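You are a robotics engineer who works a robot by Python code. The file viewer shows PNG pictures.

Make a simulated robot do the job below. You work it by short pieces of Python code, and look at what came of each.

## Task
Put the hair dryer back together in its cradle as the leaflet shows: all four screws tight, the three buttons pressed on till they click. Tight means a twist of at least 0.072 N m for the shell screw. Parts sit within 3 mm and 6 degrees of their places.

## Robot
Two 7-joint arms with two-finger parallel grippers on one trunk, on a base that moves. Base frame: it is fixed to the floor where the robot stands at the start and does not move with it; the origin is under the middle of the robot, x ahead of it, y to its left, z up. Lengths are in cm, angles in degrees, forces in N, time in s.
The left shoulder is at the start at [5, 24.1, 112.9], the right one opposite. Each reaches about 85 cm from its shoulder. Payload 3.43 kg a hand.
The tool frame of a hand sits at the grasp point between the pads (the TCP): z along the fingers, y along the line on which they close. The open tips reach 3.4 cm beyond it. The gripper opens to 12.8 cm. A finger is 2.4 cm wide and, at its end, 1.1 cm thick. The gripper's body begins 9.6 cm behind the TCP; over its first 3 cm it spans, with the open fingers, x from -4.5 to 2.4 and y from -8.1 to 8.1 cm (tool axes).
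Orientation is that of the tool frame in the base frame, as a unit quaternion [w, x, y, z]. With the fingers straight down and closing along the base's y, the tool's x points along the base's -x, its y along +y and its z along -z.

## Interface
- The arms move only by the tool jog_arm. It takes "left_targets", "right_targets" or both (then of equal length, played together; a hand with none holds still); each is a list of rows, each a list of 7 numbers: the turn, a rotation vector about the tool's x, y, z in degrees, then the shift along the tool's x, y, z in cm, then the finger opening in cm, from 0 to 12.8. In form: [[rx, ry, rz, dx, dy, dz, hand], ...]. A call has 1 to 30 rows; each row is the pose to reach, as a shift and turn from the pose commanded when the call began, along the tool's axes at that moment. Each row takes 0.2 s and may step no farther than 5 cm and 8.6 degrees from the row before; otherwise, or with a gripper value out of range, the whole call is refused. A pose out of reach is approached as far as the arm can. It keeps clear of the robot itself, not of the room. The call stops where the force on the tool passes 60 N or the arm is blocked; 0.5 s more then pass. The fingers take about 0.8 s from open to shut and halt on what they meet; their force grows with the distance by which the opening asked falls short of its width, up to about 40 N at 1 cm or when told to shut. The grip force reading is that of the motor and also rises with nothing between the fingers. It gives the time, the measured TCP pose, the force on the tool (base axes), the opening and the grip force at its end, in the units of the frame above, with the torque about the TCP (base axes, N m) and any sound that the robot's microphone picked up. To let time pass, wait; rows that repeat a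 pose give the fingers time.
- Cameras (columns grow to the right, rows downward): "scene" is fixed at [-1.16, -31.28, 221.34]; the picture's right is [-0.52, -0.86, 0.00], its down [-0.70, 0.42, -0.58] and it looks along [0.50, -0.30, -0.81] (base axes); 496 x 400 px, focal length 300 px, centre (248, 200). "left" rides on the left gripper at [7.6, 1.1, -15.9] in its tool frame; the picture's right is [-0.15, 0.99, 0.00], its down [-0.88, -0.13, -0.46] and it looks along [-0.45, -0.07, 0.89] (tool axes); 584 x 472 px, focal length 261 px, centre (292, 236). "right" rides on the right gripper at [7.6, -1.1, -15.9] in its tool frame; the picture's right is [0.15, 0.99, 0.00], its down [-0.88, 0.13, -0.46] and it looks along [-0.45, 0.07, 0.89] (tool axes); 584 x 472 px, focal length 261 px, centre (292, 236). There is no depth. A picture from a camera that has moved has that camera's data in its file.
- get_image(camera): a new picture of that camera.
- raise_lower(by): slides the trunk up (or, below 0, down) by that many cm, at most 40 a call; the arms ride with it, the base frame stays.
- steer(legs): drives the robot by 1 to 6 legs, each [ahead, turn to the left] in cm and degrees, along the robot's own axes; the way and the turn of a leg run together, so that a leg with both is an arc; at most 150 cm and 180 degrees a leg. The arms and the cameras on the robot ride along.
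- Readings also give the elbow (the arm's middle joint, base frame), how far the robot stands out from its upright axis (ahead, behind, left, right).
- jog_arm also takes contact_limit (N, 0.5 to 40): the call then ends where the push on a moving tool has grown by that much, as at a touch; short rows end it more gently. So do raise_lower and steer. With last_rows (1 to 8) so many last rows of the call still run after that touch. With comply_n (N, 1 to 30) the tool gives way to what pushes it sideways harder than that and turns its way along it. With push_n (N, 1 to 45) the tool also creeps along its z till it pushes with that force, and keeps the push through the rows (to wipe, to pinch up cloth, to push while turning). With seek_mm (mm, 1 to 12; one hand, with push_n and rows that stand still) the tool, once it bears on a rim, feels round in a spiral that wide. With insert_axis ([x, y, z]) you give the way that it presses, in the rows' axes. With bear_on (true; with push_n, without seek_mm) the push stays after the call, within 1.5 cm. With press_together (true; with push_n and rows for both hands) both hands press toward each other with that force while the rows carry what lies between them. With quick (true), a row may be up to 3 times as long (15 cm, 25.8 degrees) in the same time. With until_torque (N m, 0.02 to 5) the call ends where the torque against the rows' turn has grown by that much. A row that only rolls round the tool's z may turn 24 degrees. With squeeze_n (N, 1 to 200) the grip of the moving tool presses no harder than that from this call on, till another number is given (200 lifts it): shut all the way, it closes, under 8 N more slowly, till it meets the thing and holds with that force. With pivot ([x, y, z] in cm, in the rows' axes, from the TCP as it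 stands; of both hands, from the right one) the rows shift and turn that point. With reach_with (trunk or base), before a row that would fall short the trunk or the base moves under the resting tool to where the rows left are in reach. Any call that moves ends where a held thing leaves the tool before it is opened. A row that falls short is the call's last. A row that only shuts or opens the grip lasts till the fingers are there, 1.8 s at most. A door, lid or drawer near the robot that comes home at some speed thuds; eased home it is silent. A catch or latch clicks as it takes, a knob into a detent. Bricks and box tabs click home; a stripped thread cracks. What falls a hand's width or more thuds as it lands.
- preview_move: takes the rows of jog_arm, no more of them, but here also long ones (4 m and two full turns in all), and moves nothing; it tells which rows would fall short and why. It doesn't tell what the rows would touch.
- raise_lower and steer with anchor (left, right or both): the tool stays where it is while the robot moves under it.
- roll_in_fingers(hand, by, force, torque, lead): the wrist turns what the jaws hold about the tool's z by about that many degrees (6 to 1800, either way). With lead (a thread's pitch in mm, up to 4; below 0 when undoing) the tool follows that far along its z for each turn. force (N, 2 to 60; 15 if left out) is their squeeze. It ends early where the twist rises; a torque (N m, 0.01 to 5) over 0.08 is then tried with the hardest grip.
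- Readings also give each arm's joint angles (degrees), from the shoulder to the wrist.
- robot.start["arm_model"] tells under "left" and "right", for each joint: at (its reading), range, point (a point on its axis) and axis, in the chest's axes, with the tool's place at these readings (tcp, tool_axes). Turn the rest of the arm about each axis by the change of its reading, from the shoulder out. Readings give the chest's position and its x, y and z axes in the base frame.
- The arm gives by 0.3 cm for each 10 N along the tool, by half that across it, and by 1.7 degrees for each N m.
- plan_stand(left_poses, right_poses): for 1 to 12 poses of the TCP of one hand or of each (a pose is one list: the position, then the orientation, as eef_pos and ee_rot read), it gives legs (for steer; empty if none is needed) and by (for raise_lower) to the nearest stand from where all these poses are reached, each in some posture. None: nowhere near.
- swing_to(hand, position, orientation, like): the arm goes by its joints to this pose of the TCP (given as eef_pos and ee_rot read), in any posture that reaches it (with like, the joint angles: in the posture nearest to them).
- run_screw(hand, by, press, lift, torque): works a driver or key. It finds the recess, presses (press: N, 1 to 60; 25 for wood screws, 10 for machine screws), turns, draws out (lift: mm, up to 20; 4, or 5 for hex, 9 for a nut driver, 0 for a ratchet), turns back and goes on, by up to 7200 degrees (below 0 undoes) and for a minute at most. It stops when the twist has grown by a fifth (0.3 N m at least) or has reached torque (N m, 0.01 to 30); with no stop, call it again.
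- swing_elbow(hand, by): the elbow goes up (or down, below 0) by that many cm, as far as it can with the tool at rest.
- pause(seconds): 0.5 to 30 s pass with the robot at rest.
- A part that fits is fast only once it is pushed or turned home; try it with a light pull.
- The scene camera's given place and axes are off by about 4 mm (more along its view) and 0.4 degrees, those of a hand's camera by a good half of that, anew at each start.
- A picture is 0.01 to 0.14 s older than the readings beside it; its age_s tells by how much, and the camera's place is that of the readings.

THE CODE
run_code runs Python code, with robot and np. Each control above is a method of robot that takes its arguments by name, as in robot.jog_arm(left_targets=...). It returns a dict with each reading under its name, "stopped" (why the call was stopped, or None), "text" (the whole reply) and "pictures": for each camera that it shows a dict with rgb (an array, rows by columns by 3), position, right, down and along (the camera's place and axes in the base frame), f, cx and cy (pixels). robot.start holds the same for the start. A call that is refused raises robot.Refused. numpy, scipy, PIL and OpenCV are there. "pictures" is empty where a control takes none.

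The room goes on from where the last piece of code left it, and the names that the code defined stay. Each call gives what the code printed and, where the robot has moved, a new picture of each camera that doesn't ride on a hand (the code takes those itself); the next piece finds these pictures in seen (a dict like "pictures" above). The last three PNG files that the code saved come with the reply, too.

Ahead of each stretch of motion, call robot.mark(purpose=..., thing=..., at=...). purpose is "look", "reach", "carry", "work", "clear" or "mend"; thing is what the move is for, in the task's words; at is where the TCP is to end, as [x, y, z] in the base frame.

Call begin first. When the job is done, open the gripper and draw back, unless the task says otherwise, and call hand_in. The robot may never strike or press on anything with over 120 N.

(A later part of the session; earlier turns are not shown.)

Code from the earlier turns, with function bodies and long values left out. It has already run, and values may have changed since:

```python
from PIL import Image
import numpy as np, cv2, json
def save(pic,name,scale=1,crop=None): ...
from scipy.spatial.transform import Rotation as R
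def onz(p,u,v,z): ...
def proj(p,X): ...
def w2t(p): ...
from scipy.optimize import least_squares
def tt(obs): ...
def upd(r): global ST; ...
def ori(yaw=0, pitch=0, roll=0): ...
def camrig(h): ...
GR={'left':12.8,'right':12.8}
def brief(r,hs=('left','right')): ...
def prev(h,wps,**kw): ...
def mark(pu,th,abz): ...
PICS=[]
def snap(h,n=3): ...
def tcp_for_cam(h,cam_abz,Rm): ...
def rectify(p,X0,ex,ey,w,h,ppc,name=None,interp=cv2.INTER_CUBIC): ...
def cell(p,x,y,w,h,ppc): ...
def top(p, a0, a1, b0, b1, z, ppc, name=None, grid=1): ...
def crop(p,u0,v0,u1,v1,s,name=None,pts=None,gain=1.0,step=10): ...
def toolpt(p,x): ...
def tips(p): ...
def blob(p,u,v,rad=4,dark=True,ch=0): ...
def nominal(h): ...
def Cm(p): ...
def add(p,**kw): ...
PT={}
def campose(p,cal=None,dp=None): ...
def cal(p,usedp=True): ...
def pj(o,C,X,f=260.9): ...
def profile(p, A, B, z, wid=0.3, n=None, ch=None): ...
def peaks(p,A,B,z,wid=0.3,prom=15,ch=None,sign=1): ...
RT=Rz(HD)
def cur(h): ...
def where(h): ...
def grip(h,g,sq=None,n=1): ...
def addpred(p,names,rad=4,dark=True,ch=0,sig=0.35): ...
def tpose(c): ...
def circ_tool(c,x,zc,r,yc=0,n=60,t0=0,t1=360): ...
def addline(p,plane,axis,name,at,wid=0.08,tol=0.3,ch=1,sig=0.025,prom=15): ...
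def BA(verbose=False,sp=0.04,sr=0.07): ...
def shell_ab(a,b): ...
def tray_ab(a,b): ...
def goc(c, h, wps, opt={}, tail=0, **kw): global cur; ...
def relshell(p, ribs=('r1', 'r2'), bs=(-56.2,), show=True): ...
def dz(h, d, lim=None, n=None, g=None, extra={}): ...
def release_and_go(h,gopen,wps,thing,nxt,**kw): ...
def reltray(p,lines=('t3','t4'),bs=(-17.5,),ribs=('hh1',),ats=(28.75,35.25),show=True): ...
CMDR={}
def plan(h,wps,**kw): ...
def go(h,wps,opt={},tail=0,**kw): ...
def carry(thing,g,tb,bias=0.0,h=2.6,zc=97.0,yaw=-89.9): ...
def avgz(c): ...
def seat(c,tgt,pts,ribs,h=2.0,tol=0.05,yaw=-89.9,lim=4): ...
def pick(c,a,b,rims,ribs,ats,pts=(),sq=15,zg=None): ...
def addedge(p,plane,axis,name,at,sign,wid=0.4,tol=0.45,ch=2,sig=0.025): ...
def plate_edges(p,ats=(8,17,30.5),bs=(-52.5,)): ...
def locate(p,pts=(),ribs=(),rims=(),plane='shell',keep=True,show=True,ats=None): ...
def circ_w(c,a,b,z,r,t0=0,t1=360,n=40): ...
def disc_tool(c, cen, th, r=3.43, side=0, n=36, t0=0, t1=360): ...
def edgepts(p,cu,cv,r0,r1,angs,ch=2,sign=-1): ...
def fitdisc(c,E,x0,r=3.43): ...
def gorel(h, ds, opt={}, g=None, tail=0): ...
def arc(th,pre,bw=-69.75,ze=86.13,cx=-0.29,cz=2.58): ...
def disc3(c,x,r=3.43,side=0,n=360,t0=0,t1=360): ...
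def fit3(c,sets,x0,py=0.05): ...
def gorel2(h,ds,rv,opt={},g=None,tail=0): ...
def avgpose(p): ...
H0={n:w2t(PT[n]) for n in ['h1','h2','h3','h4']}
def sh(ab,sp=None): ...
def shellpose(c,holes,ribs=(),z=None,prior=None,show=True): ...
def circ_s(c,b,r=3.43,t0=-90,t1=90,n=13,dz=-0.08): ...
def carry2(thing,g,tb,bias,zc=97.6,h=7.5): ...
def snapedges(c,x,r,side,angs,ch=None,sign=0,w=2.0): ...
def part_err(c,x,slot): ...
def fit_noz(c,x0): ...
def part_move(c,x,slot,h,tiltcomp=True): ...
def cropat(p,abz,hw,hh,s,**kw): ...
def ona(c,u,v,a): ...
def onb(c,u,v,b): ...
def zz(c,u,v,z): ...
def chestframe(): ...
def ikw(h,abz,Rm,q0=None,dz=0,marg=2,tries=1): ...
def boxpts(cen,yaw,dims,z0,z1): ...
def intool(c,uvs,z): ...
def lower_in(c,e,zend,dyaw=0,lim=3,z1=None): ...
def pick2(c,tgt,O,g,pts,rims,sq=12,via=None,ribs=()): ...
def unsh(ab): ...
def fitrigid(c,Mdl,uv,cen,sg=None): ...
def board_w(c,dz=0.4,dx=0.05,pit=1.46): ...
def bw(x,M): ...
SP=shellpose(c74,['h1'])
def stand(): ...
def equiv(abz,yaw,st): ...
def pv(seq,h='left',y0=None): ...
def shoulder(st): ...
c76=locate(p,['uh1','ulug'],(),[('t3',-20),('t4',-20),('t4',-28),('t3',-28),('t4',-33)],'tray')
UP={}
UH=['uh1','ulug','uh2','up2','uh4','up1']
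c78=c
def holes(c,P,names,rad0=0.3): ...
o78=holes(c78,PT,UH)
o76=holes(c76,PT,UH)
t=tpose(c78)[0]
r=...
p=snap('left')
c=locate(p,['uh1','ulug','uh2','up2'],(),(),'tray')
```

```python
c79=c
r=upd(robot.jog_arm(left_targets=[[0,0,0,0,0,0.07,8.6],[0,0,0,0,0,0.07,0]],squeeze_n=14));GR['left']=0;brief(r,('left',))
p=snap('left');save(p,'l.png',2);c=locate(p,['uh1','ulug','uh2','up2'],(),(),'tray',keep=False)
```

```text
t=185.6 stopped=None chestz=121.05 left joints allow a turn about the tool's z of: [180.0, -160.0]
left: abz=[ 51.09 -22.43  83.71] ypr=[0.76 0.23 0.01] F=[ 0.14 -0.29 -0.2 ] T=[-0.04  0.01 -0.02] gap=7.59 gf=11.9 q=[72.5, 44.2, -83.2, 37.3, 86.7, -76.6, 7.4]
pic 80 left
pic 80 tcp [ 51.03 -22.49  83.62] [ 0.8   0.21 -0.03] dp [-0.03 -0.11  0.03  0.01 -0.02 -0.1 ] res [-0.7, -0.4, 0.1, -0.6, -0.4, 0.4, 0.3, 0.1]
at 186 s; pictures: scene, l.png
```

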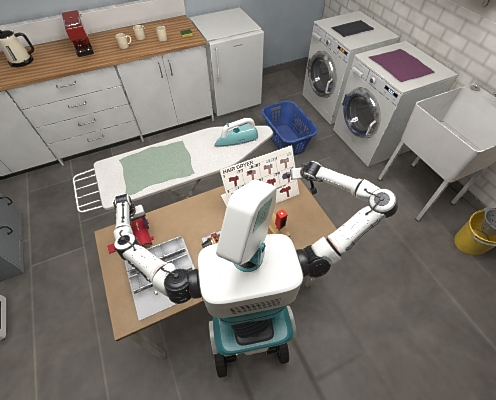

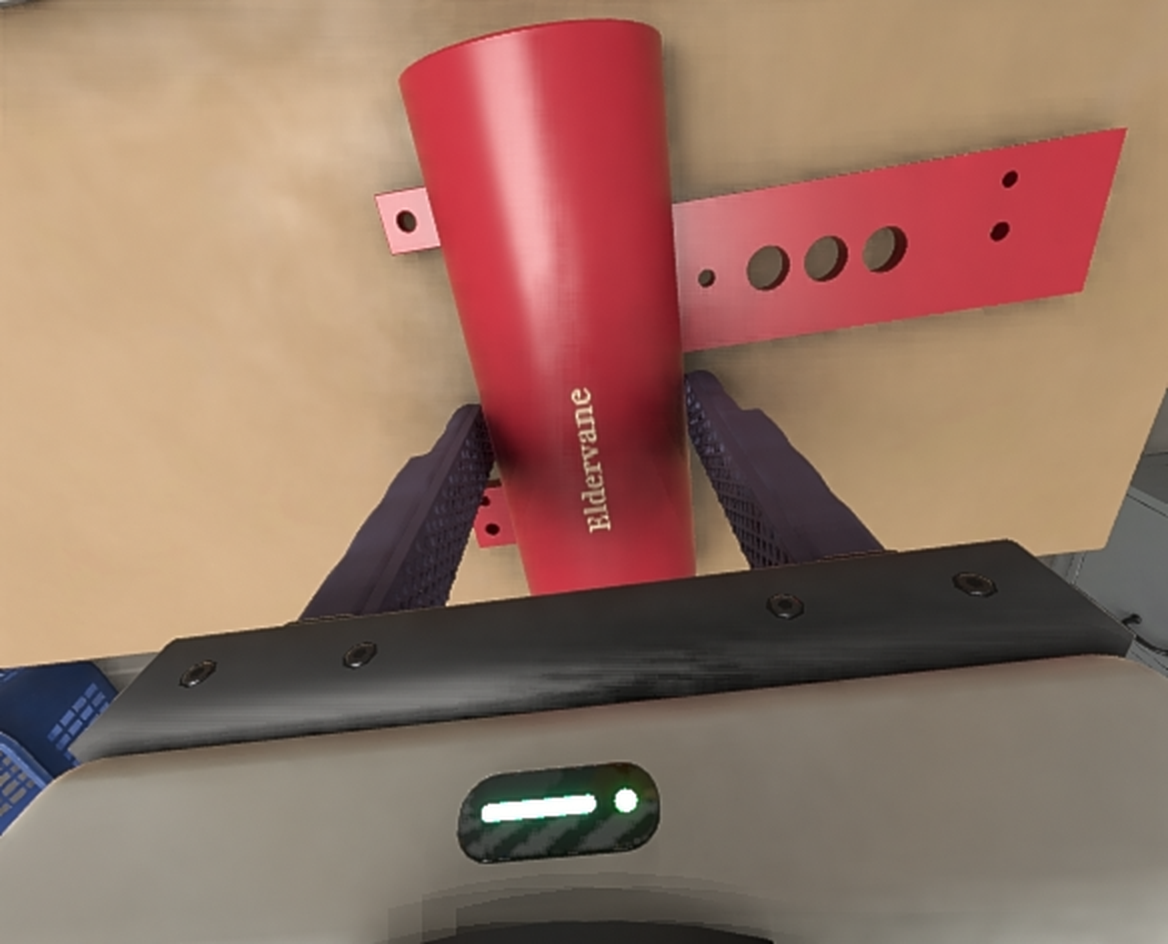

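```python
c80=c
UN=['uh1','ulug','uh2','up2','uh4']
o80=holes(c80,PT,UN)
UM=np.array([PT[n] for n in UN])                      # world model on the table
UT0=(np.array([onz(c80,*o80[n],80.74) for n in UN])-c80['tcp'])@c80['Rt']
print(UT0)
UCEN=np.array([0,0,3.5])
def upose(c,x0=None,show=True):
    x0=np.zeros(6) if x0 is None else x0
    tr=lambda x,M:UCEN+x[:3]+R.from_rotvec(np.radians(x[3:])).apply(M-UCEN)
    P={n:c['tcp']+c['Rt']@X for n,X in zip(UN,tr(x0,UT0))};o=holes(c,P,UN);uv=np.array([o[n] for n in UN])
    f=lambda x:np.r_[((proj(c,c['tcp']+tr(x,UT0)@c['Rt'].T)-uv)/0.15).ravel(),x[:3]/[.2,.05,.2],x[3:]/[2,2,.5]]
    s=least_squares(f,x0,loss='soft_l1',f_scale=2)
    if show: print('inhand',s.x,'sd',np.sqrt(np.diag(np.linalg.inv(s.jac.T@s.jac))),'res px',np.round(s.fun[:10]*.15,2).tolist(),'duv',np.round(uv-np.array([o80[n] for n in UN]),2).tolist())
    return s.x,tr(s.x,UT0)
mark('carry','upper shell',(24.6,-61,88.4))
r=dz('left',1.8,n=3)
p=snap('left');c=avgpose(p);UX,UT=upose(c);save(p,'l.png',2)
```

```text
[[ 4.52  4.8   2.86]
 [ 7.71 -4.7   2.86]
 [ 4.53 14.27  2.86]
 [ 6.03 14.27  2.86]
 [-4.29 -4.68  2.9 ]]
t=186.6 stopped=None chestz=121.05 left joints allow a turn about the tool's z of: [180.0, -160.0]
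left: abz=[ 51.18 -22.42  85.4 ] ypr=[0.76 0.34 0.02] F=[-0.37 -1.05 -0.4 ] T=[-0.01 -0.05  0.02] gap=7.59 gf=11.3 q=[74.2, 45.7, -82.8, 39.9, 86.1, -78.6, 8.5]
pic 81 left
inhand [ 0.01 -0.02 -0.06  0.42  0.73 -0.01] sd [0.01 0.01 0.02 0.13 0.2  0.03] res px [0.07, 0.16, 0.08, 0.01, -0.11, -0.05, 0.08, -0.08, -0.16, -0.03] duv [[-0.07, -0.05], [-1.23, 0.08], [-0.03, -0.01], [-0.01, -0.01], [-0.1, 0.25]]
at 187 s; pictures: scene, l.png
```

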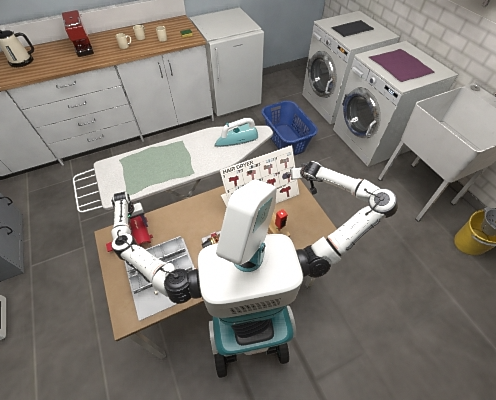

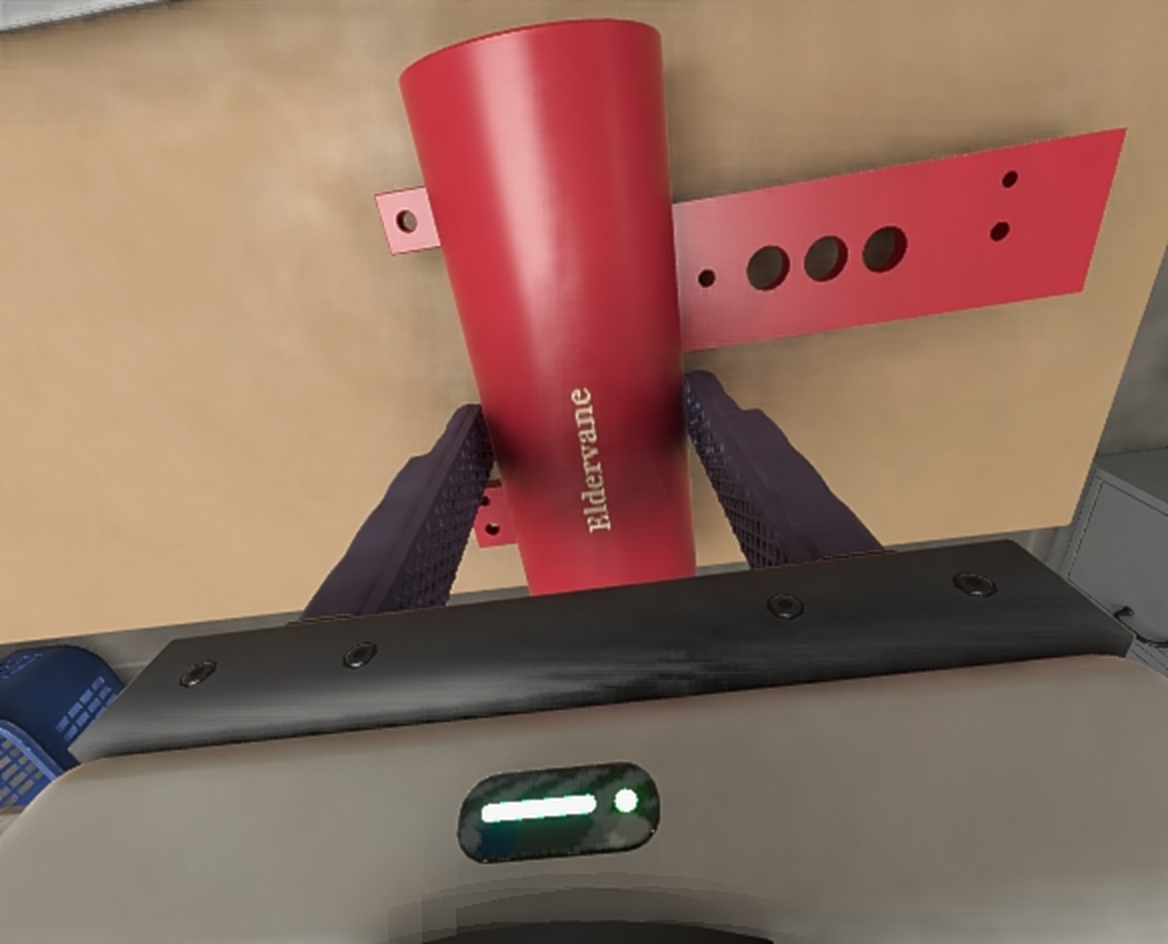

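```python
c81=c
wps=[((50.5,-23,92.5),ori(2),None),((42,-38,95.5),ori(28),None),((25.5,-59,95),ori(62),None)]
prev('left',wps,vmax=3.0,wmax=6.0,blend=3.0)
r=go('left',wps,vmax=3.0,wmax=6.0,blend=3.0)
p=snap('left');c=avgpose(p);UX,UT=upose(c);save(p,'l.png',2)
```

```text
19 every row is in reach
t=190.8 stopped=None chestz=121.04 left joints allow a turn about the tool's z of: [320.0, -20.0]
left: abz=[ 25.63 -58.89  94.98] ypr=[61.94 -0.2   0.11] F=[ 0.36 -0.46 -0.7 ] T=[ 0.02 -0.02  0.  ] gap=7.59 gf=11.6 q=[82.5, 29.2, -86.2, 108.7, 83.9, -92.1, 154.9]
pic 82 left
inhand [ 0.01  0.03 -0.06  0.64  0.49  0.07] sd [0.01 0.01 0.02 0.15 0.23 0.03] res px [-0.21, -0.46, -0.06, -0.02, -0.06, 0.04, 0.11, 0.16, 0.28, 0.1] duv [[1.03, 0.5], [-0.08, -0.14], [0.07, 0.04], [0.06, 0.01], [-0.05, 0.28]]
at 191 s; pictures: scene, l.png
```

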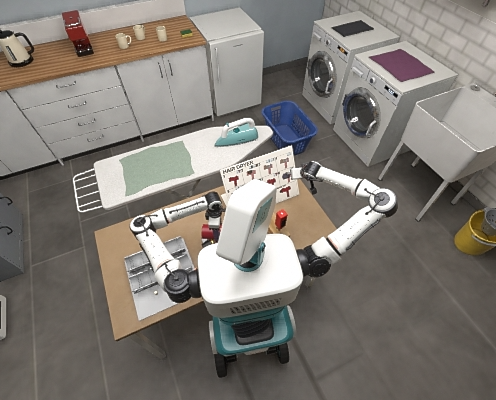

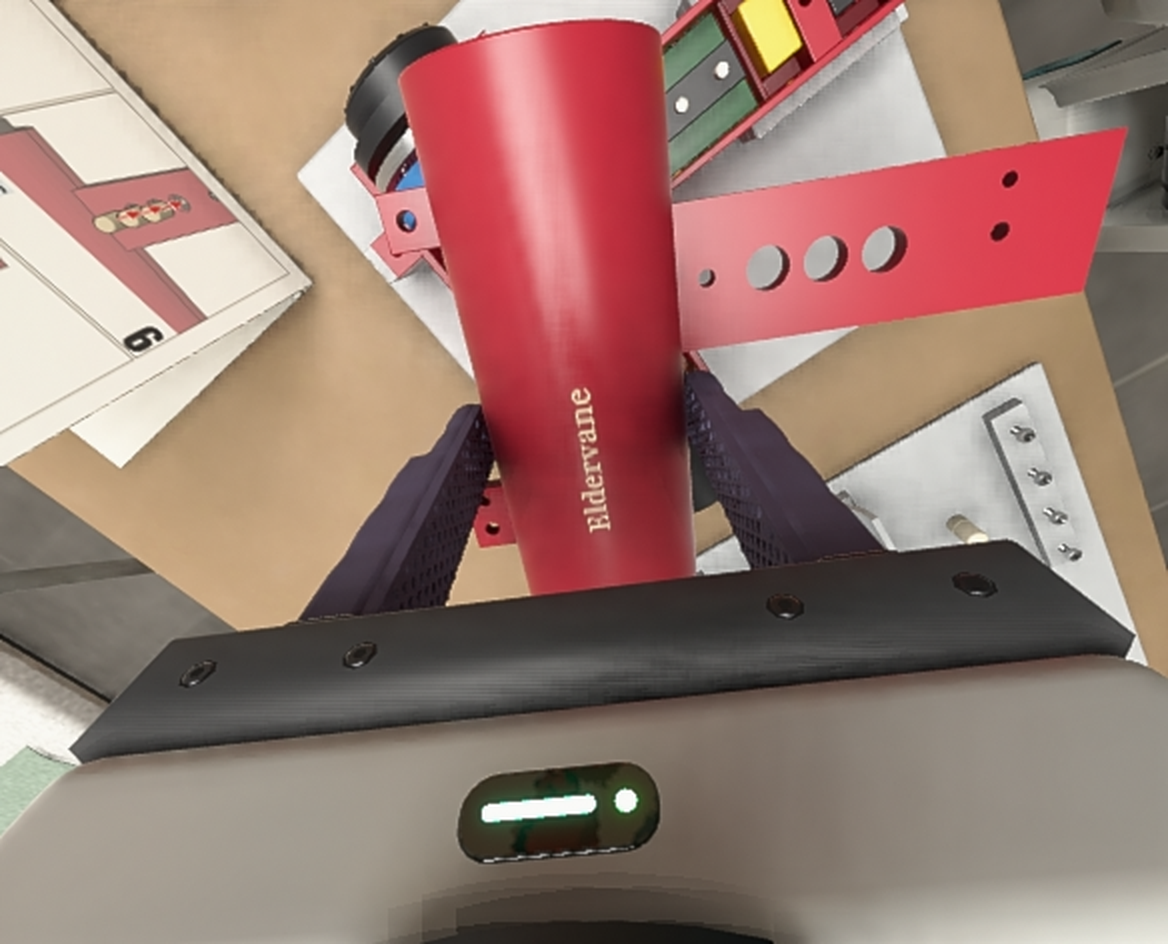

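```python
c82=c
r=upd(robot.steer(legs=[[-6,18]],anchor='left'));CMDR.clear();brief(r);print(stand(),shoulder(stand()))
p=snap('left');c=avgpose(p);upose(c)
# rigid target: map the in-hand holes onto the lower shell's holes
def fit2(A,B):
    A=np.array(A)[:,:2];B=np.array(B)[:,:2];ca,cb=A.mean(0),B.mean(0);a=A-ca;b=B-cb
    th=np.arctan2((a[:,0]*b[:,1]-a[:,1]*b[:,0]).sum(),(a*b).sum());M=np.array([[np.cos(th),-np.sin(th)],[np.sin(th),np.cos(th)]])
    return th,M,cb-M@ca,(A@M.T+cb-M@ca)-B
def utarget(sp=None):
    O=ori(89.2)*R.from_rotvec([0,0,0]);X=np.array([RT.inv().apply(O.apply(x)) for x in UT0])
    B=[sh(H0[n],sp) for n in ('h1','h3','h2','h4')];th,M,t,res=fit2(X[[0,1,2,4]],B)
    return t,89.2+np.degrees(th),res
print(SP,utarget())
prev('left',[((24.6,-61,91),ori(89.3),None),((24.6,-61,88.4),ori(91),None)])
```

```text
t=194.3 stopped=None chestz=121.02 
left: abz=[ 25.73 -58.81  94.91] ypr=[62.1  -0.05  0.15] F=[ 0.55 -0.34  0.  ] T=[ 0.01 -0.06  0.02] gap=7.59 gf=11.7 q=[84.4, 0.4, -86.9, 72.6, 83.9, -91.4, 129.7]
right: abz=[ 33.99 -87.05 110.7 ] ypr=[ 0.17 36.16  0.44] F=[0.4  0.05 0.7 ] T=[-0.02 -0.01  0.01] gap=12.84 gf=0.1 q=[-26.2, 124.4, 27.0, 114.0, -92.3, 49.7, -125.5]
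[-21.74 -56.81   4.57] [-18.7 -32.4]
pic 83 left
inhand [ 0.02  0.02 -0.06  0.5   0.25  0.09] sd [0.01 0.01 0.02 0.12 0.2  0.03] res px [-0.07, -0.38, -0.01, 0.07, -0.09, 0.08, 0.11, 0.05, 0.05, 0.05] duv [[0.69, 0.27], [-0.17, -0.47], [0.14, -0.05], [0.05, 0.03], [-0.06, 0.28]]
[0.04 0.1  0.01] (array([ 24.65, -60.93]), np.float64(90.07486116749156), array([[-0.01,  0.  ],
       [-0.03,  0.02],
       [ 0.05, -0.  ],
       [-0.01, -0.02]]))
7 every row is in reach
at 194 s; pictures: scene
```

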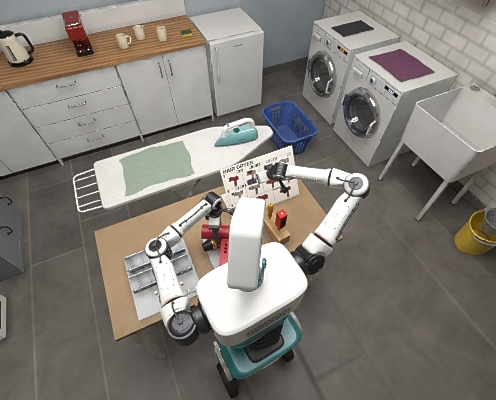

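```python
c83=c
r=go('left',[((24.63,-60.95,93.2),ori(90.07),None),((24.63,-60.95,90.7),ori(90.07),None)],vmax=1.5,wmax=6,blend=0.6,tail=1)
p=snap('left');save(p,'l.png',2);c=locate(p,['plate'],keep=False);upose(c)
```

```text
t=196.4 stopped=None chestz=121.07 left joints allow a turn about the tool's z of: [330.0, -10.0]
left: abz=[ 24.8  -60.94  90.7 ] ypr=[89.85 -0.1   0.24] F=[ 0.59 -0.73 -0.3 ] T=[ 0.01 -0.04  0.  ] gap=7.59 gf=11.3 q=[79.9, -2.6, -89.2, 70.4, 80.2, -87.8, 158.7]
pic 84 left
weak 84 pl 17
dropped [] ['pn', 'pf']
pic 84 tcp [ 24.82 -60.94  90.65] [89.92 -0.06  0.14] dp [-0.03 -0.04  0.02 -0.05  0.12 -0.09] res [-0.1, 0.5]
inhand [ 0.03 -0.04 -0.09  0.64  1.18  0.04] sd [0.01 0.01 0.02 0.15 0.23 0.03] res px [0.13, 0.17, 0.15, 0.07, -0.24, -0.07, 0.17, -0.12, -0.5, -0.05] duv [[-0.14, -0.1], [-2.03, -0.21], [0.06, 0.01], [0.03, 0.01], [-0.06, 0.2]]
at 196 s; pictures: scene, l.png
```

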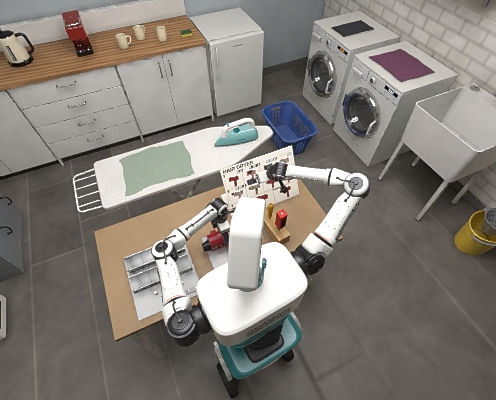

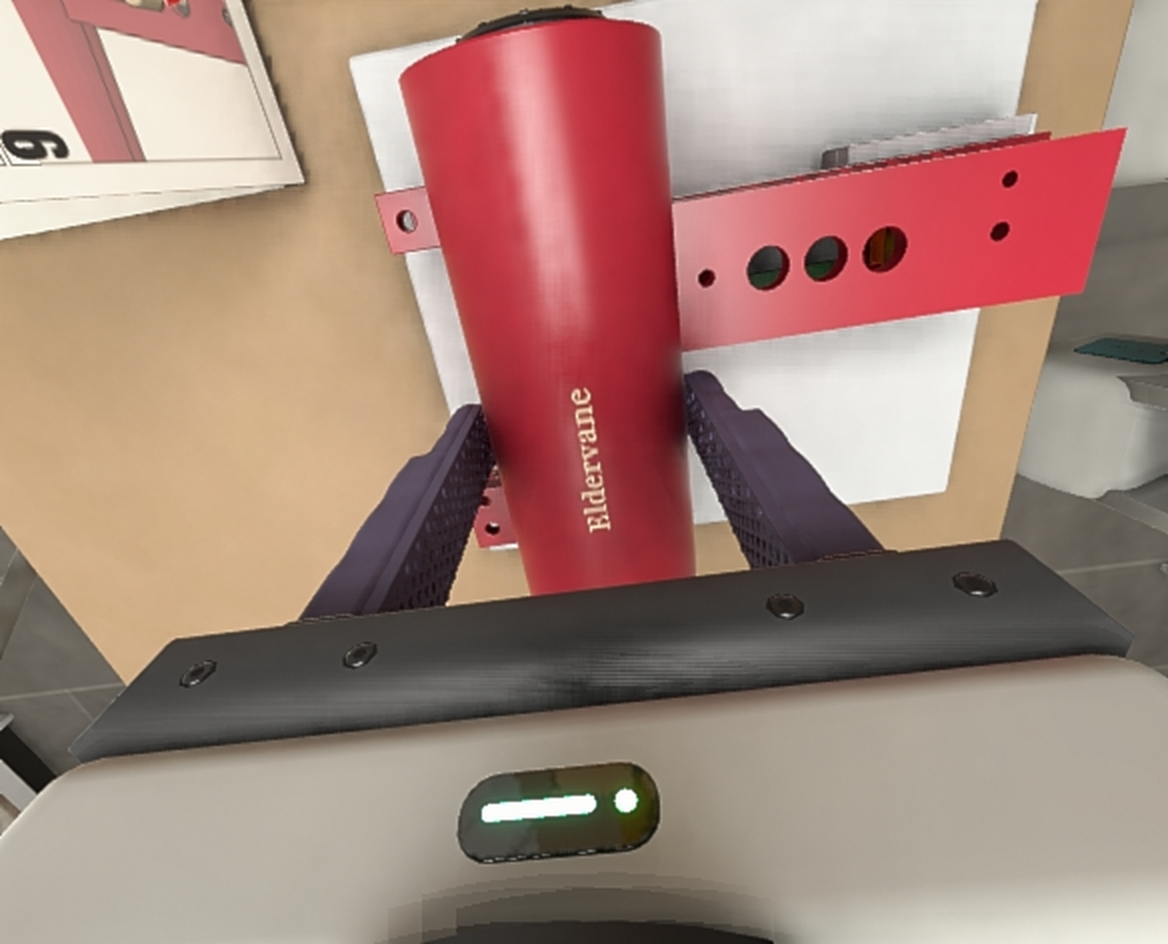

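```python
c84=avgpose(p);print(tpose(c84))
a=crop(p,470,45,580,105,10,gain=1.3);b=crop(p,325,70,435,130,10,gain=1.3)
Image.fromarray(np.vstack([a,b])).save('a.png')
top(c84,4,22,-70,-61,84.81,60,'b.png');
top(cal(PICS[83]),4,34,-76,-56,84.81,35,'c.png',2) is None
```

```text
(array([ 24.82, -60.92,  90.67]), array([89.93, -0.04,  0.14]))
at 196 s; pictures: a.png, b.png, c.png
```

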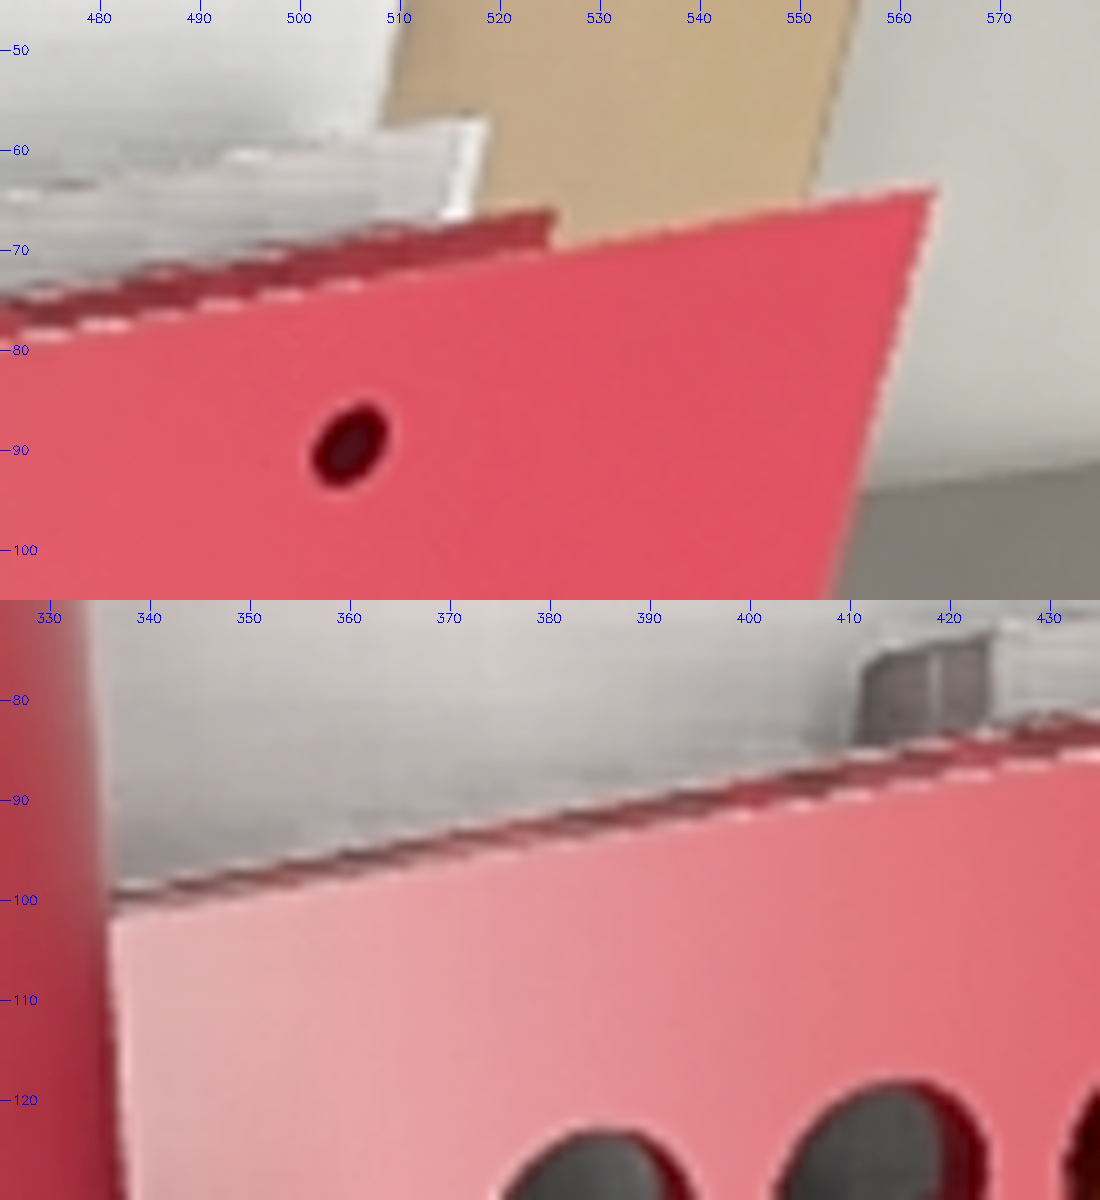

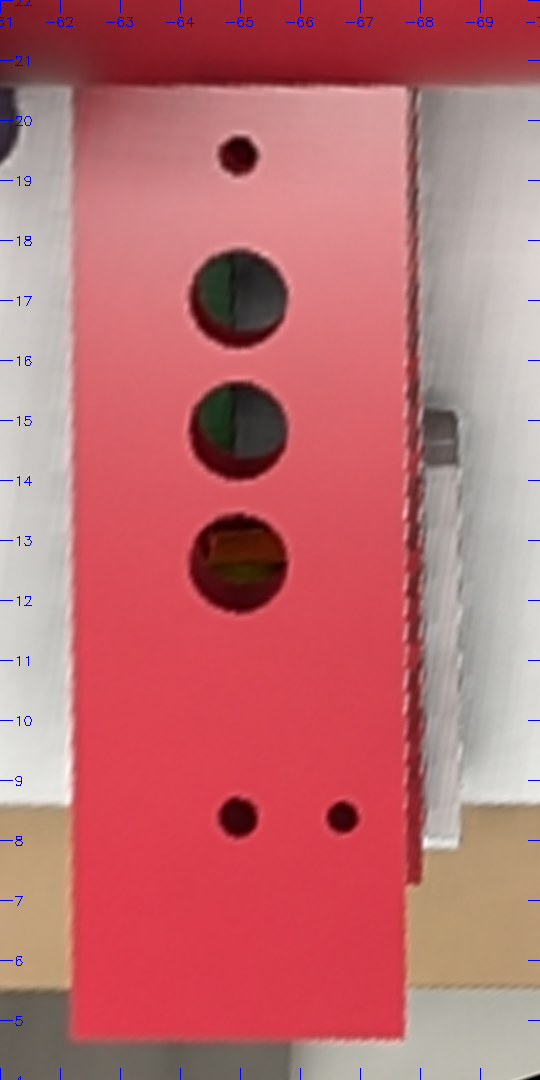

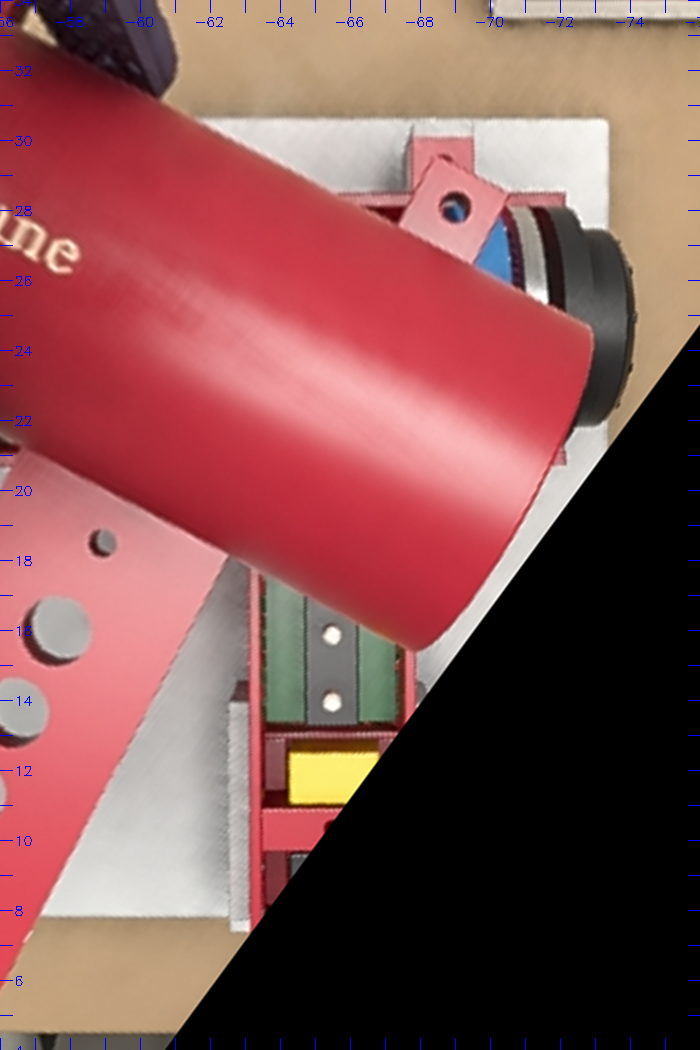

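```python
def plate_loc(p,ats,bn,bf):
    global plate_edges
    old=plate_edges
    plate_edges=lambda p:print([addedge(p,'plate',1,'pl',a,-1) for a in ats],[addedge(p,'plate',0,'pn',b,1) for b in bn],[addedge(p,'plate',0,'pf',b,-1) for b in bf])
    try: return locate(p,['plate'],keep=False)
    finally: plate_edges=old
c84=plate_loc(PICS[84],(7,10,13),(-52.5,-56,-60,-71,-73),(-64,-66,-71.5,-73))
c83=plate_loc(PICS[83],(),(-53,-56),(-66,-69,-72,-74))
def edge(c,axis,at,x0,z,sign,ch=1,tol=0.4,wid=0.3):
    A,B=((at,x0-tol-.2),(at,x0+tol+.2)) if axis==1 else ((x0-tol-.2,at),(x0+tol+.2,at))
    ab,g=profile(c,A,B,z,wid,ch=ch);d=np.gradient(g)*sign;xs=ab[:,axis]
    k=np.argmax(d*(np.abs(xs-x0)<tol));w=np.clip(d-d[k]*.4,0,None)*(np.abs(xs-xs[k])<0.15)
    return round(float((xs*w).sum()/w.sum()),3) if d[k]>1.2 else None
zt=tpose(c84)[0][2]-2.86
print('upper holes',[(n,np.round(w2t(c84['tcp']+c84['Rt']@x),2)) for n,x in zip(UN,UT0)])
print('upper corner',zz(c84,563.8,63.6,zt),'lower corner',zz(c84,525.6,65.8,84.81))
print('upper end',edge(c84,0,-66,7.3,zt,-1),'sides',[edge(c84,1,a,-67.85,zt,-1) for a in (7.8,8.8)],[edge(c84,1,a,-63.1,zt,1) for a in (8,11,14,17,19)])
print('lower outer',[[edge(c84,1,a,-68.0,z,-1) for a in (7.7,9,11,13,16,18,20)] for z in (84.81,82.5)])
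print('pic83 lower +b side',[edge(c83,1,a,-63.2,84.81,1) for a in (8.5,10,12,14,16,17.5)],'lug',edge(c83,0,-68.8,30.1,84.81,1),edge(c83,1,29.7,-69.55,84.81,-1))
for i in (74,73,72,71,70):
    cc=cal(PICS[i]);print(i,tpose(cc)[0],np.round(w2t(cc['position']),1),[edge(cc,1,a,-63.2,84.81,1) for a in (16,18,20)],[edge(cc,1,a,-67.9,84.81,-1) for a in (16,18,20)],[zz(cc,*blob(cc,*proj(cc,PT['h1']),5),84.81)])
```

```text
weak 84 pl 13
weak 84 pn -73
[np.float64(-50.81), np.float64(-50.8), None] [np.float64(5.73), np.float64(5.76), np.float64(5.78), np.float64(5.81), None] [np.float64(32.24), np.float64(32.25), np.float64(32.26), np.float64(32.26)]
pic 84 tcp [ 24.69 -60.95  90.69] [89.94 -0.06  0.19] dp [-0.16 -0.03  0.06 -0.05  0.16 -0.06] res [0.3, 0.2, -0.0, 0.4, 0.4, 0.2, 0.0, 0.1, 0.1, -0.1]
weak 83 pn -53
[] [None, np.float64(5.54)] [np.float64(32.0), np.float64(32.03), np.float64(32.01), np.float64(32.01)]
pic 83 tcp [ 25.6  -58.85  94.99] [62.23 -0.07  0.23] dp [ 0.07  0.04  0.04 -0.03  0.02 -0.08] res [2.2, -0.2, 0.4, -0.4, -0.5]
upper holes [('uh1', array([ 19.88, -65.47,  87.84])), ('ulug', array([ 29.37, -68.67,  87.82])), ('uh2', array([ 10.4 , -65.47,  87.88])), ('up2', array([ 10.41, -66.97,  87.89])), ('uh4', array([ 29.37, -56.68,  87.77]))]
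upper corner [  7.16 -67.86  87.83] lower corner [  7.1  -68.06  84.81]
upper end 7.197 sides [-67.865, -67.866] [-63.087, -63.088, -63.08, -63.085, -63.075]
lower outer [[-68.074, -68.08, -68.091, -68.035, -68.007, -68.001, -67.982], [-68.029, -68.003, -68.032, -68.006, -67.967, -67.963, -67.946]]
pic83 lower +b side [-63.122, -63.116, -63.441, -63.414, -63.408, -63.384] lug 30.071 -69.565
74 [ 12.22 -65.3   88.42] [ 19.6 -66.3 104.2] [-63.088, -63.371, -63.338] [-67.878, -67.551, -67.549] [array([ 19.86, -65.45,  84.81])]
73 [ 11.74 -65.42  88.28] [ 19.1 -66.4 104.1] [-63.141, -63.432, -63.402] [-67.637, -67.616, -67.611] [array([ 19.84, -65.5 ,  84.81])]
72 [ 11.62 -65.38  88.82] [ 19.  -66.3 104.6] [-63.088, -63.379, -63.35] [-67.607, -67.594, -67.591] [array([ 19.77, -65.47,  84.81])]
71 [ 15.99 -65.53  91.43] [ 23.4 -66.5 107.2] [-63.15, -63.146, -63.401] [-67.933, -67.913, -67.628] [array([ 19.81, -65.52,  84.81])]
70 [ 15.99 -65.48  89.78] [ 23.4 -66.5 105.6] [-63.078, -63.073, -63.339] [-67.875, -67.88, -67.576] [array([ 19.79, -65.45,  84.81])]
at 196 s; pictures: none, as the robot has not moved
```

```python
r=lower_in(c84,(-0.09,-0.08),89.35,dyaw=0.25,lim=3)
p=snap('left');save(p,'l.png',2)
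c=plate_loc(p,(7,10),(-52.5,-56,-60,-71),(-64,-66,-71.5,-73));c85=c
def cmp(c):
    zt=tpose(c)[0][2]-2.86
    print('upper holes',[(n,np.round(w2t(c['tcp']+c['Rt']@x),2).tolist()) for n,x in zip(UN,UT0)])
    print('upper end',edge(c,0,-66,7.2,zt,-1),'side',[edge(c,1,a,-67.9,zt,-1) for a in (7.6,8.0)],[edge(c,1,a,-63.1,zt,1) for a in (8,11,14,17,19)])
    print('lower outer',[edge(c,1,a,-68.0,84.81,-1) for a in (7.5,9,11,13,16,18,20)])
cmp(c)
a=crop(p,470,45,580,105,10,gain=1.3);b=crop(p,360,100,470,160,10,gain=1.6)
Image.fromarray(np.vstack([a,b])).save('a.png')
```

```text
t=197.8 stopped=None chestz=121.06 left joints allow a turn about the tool's z of: [330.0, -10.0]
left: abz=[ 24.6  -60.87  89.43] ypr=[89.85 -0.1   0.24] F=[-0.77 -1.1  -1.6 ] T=[ 0.05 -0.04 -0.01] gap=7.59 gf=11.3 q=[78.6, -2.8, -89.8, 69.9, 79.2, -86.8, 158.5]
pic 85 left
[np.float64(-50.61), np.float64(-50.59)] [np.float64(5.51), np.float64(5.52), np.float64(5.54), np.float64(5.58)] [np.float64(32.12), np.float64(32.14), np.float64(32.15), np.float64(32.16)]
pic 85 tcp [ 24.58 -61.    89.42] [89.94 -0.15  0.15] dp [-0.05 -0.15 -0.04 -0.04  0.08 -0.03] res [0.6, 0.7, -0.0, 0.0, 0.2, 0.3, -0.5, 0.2, 0.1, 0.2]
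upper holes [('uh1', [19.77, -65.52, 86.58]), ('ulug', [29.27, -68.73, 86.57]), ('uh2', [10.3, -65.53, 86.61]), ('up2', [10.3, -67.03, 86.62]), ('uh4', [29.26, -56.73, 86.5])]
upper end 7.102 side [-67.925, -67.927] [-63.137, -63.142, -63.14, -63.137, -63.133]
lower outer [-68.039, -68.042, -68.005, -68.047, -67.983, -67.979, -67.97]
at 198 s; pictures: scene, l.png, a.png
```

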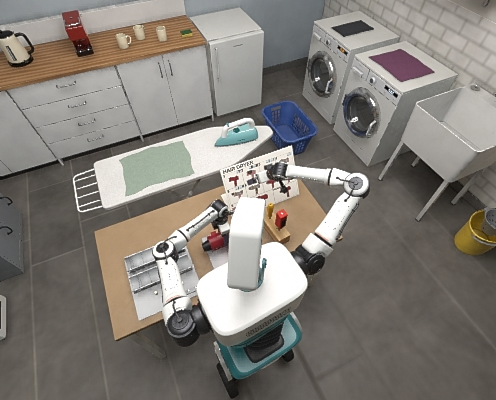

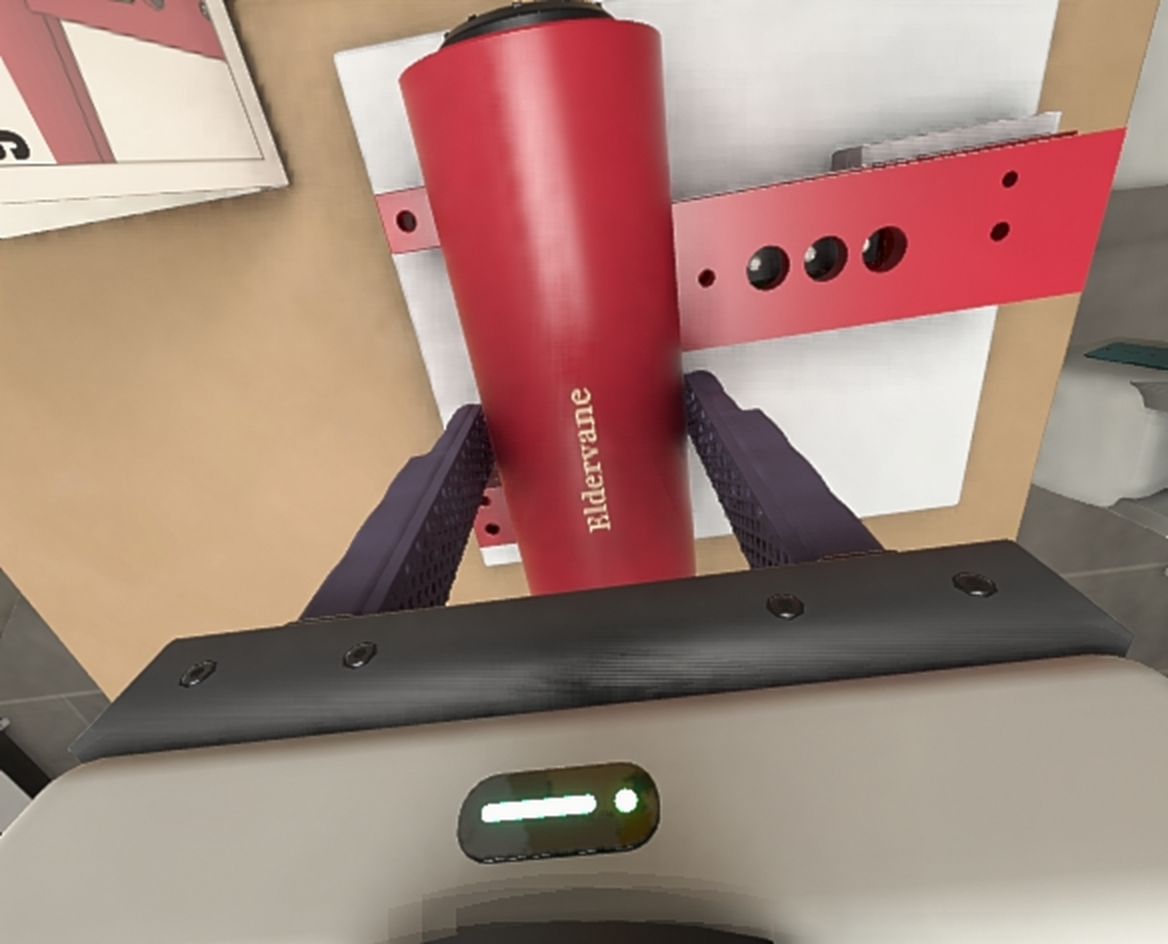

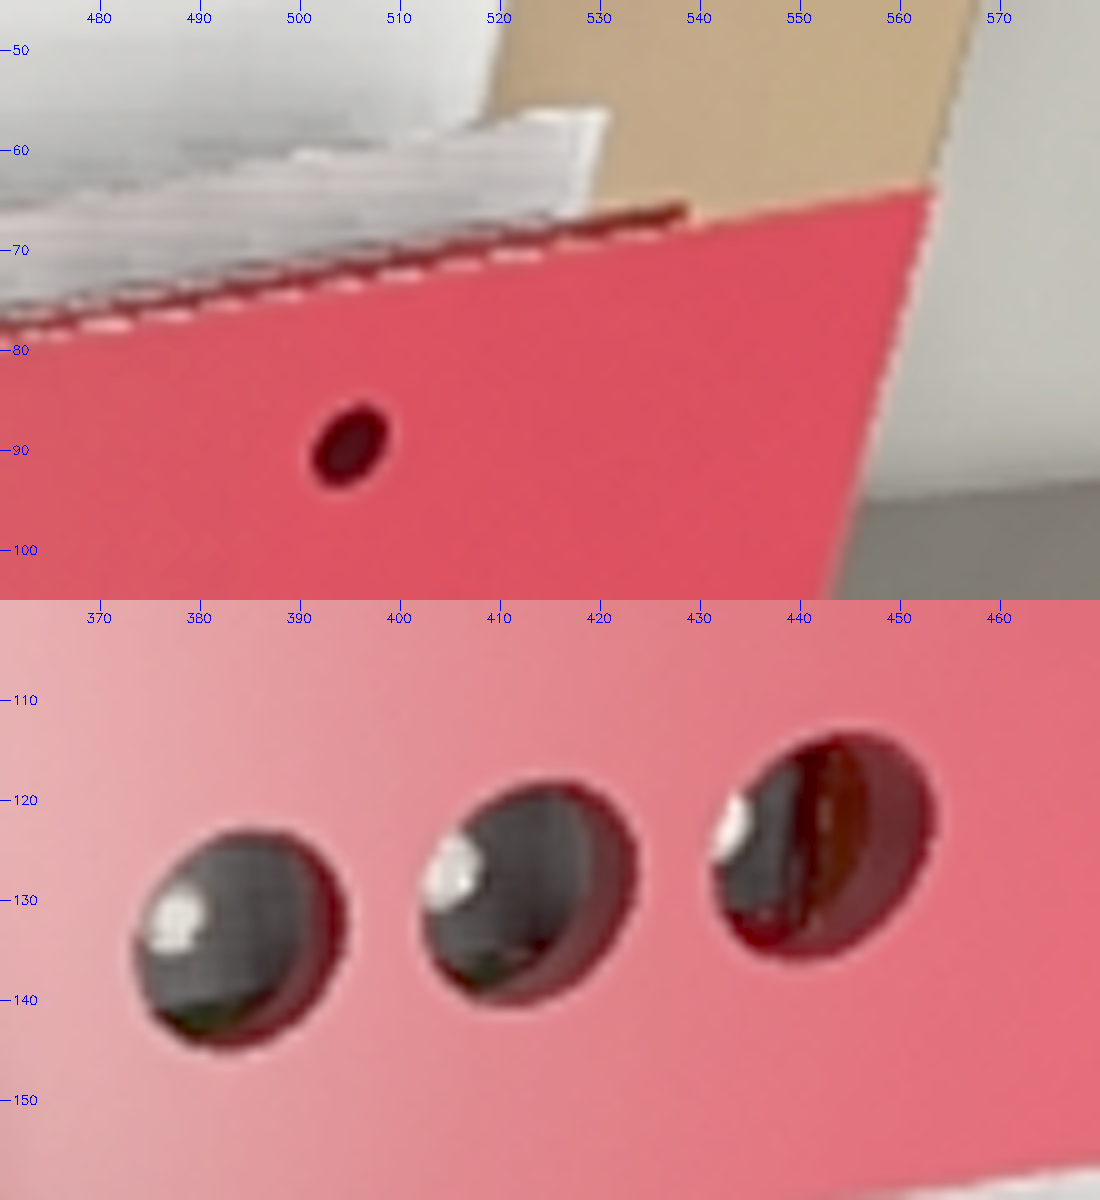

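```python
print(zz(c85,538.9,65.2,84.81),zz(c85,563.8,63.6,86.63),zz(c85,377.5,131.7,85.06))
D=88.25-89.42
r=gorel2('left',[(0.01,-0.01,-0.08),(0.01,-0.01,-0.2),(0.01,-0.01,-0.4),(0.01,-0.01,-0.6),(0.01,-0.01,-0.8),(0.01,-0.01,-1.0),(0.01,-0.01,D)],(0,0,-0.3),opt=dict(contact_limit=4))
p=snap('left');save(p,'l.png',2)
c=plate_loc(p,(7,10),(-52.5,-56,-60,-71),(-64,-66,-71.5,-73));c86=c
cmp(c);upose(c)
a=crop(p,470,45,580,105,10,gain=1.3);b=crop(p,360,100,470,160,10,gain=1.6)
Image.fromarray(np.vstack([a,b])).save('a.png')
```

```text
[  7.11 -68.03  84.81] [  7.12 -67.92  86.63] [ 17.72 -65.55  85.06]
t=199.8 stopped=stopped in row 7 (left hand): the force on the tool changed by as much as was asked; the commanded pose now lies on the row's line, as far along as the tool got chestz=121.05 left joints allow a turn about the tool's z of: [330.0, -10.0]|stopped in row 7 (left hand): the force on the tool changed by as much as was asked; the commanded pose now lies on the row's line, as far along as the tool got
left: abz=[ 24.63 -60.89  88.59] ypr=[90.42 -0.16 -0.01] F=[-0.46  0.45 -0.1 ] T=[ 0.05 -0.08  0.  ] gap=7.59 gf=11.9 q=[77.7, -3.0, -90.2, 69.5, 78.4, -86.1, 158.8]
pic 86 left
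[np.float64(-50.78), np.float64(-50.77)] [np.float64(5.49), np.float64(5.51), np.float64(5.53), np.float64(5.57)] [np.float64(32.05), np.float64(32.06), np.float64(32.07), np.float64(32.08)]
pic 86 tcp [ 24.56 -61.03  88.55] [90.43 -0.15  0.02] dp [-0.    0.01  0.02 -0.09 -0.01  0.01] res [0.5, 0.5, -0.1, 0.0, 0.3, 0.4, -0.4, -0.1, 0.1, 0.3]
upper holes [('uh1', [19.79, -65.59, 85.7]), ('ulug', [29.31, -68.71, 85.72]), ('uh2', [10.32, -65.67, 85.71]), ('up2', [10.33, -67.17, 85.72]), ('uh4', [29.2, -56.71, 85.64])]
upper end 7.159 side [-68.095, -68.093] [-63.323, -63.297, -63.267, -63.237, -63.216]
lower outer [-68.072, -68.091, -68.085, -68.036, -67.972, -67.962, -68.092]
inhand [ 0.    0.   -0.   -0.03 -0.25 -0.01] sd [0.01 0.01 0.02 0.13 0.21 0.03] res px [-0.04, 0.07, -0.07, -0.1, 0.27, 0.0, -0.24, 0.03, 0.14, -0.01] duv [[0.02, -0.19], [0.24, 0.01], [-0.32, -0.12], [0.1, -0.14], [-0.14, 0.08]]
at 200 s; pictures: scene, l.png, a.png
```

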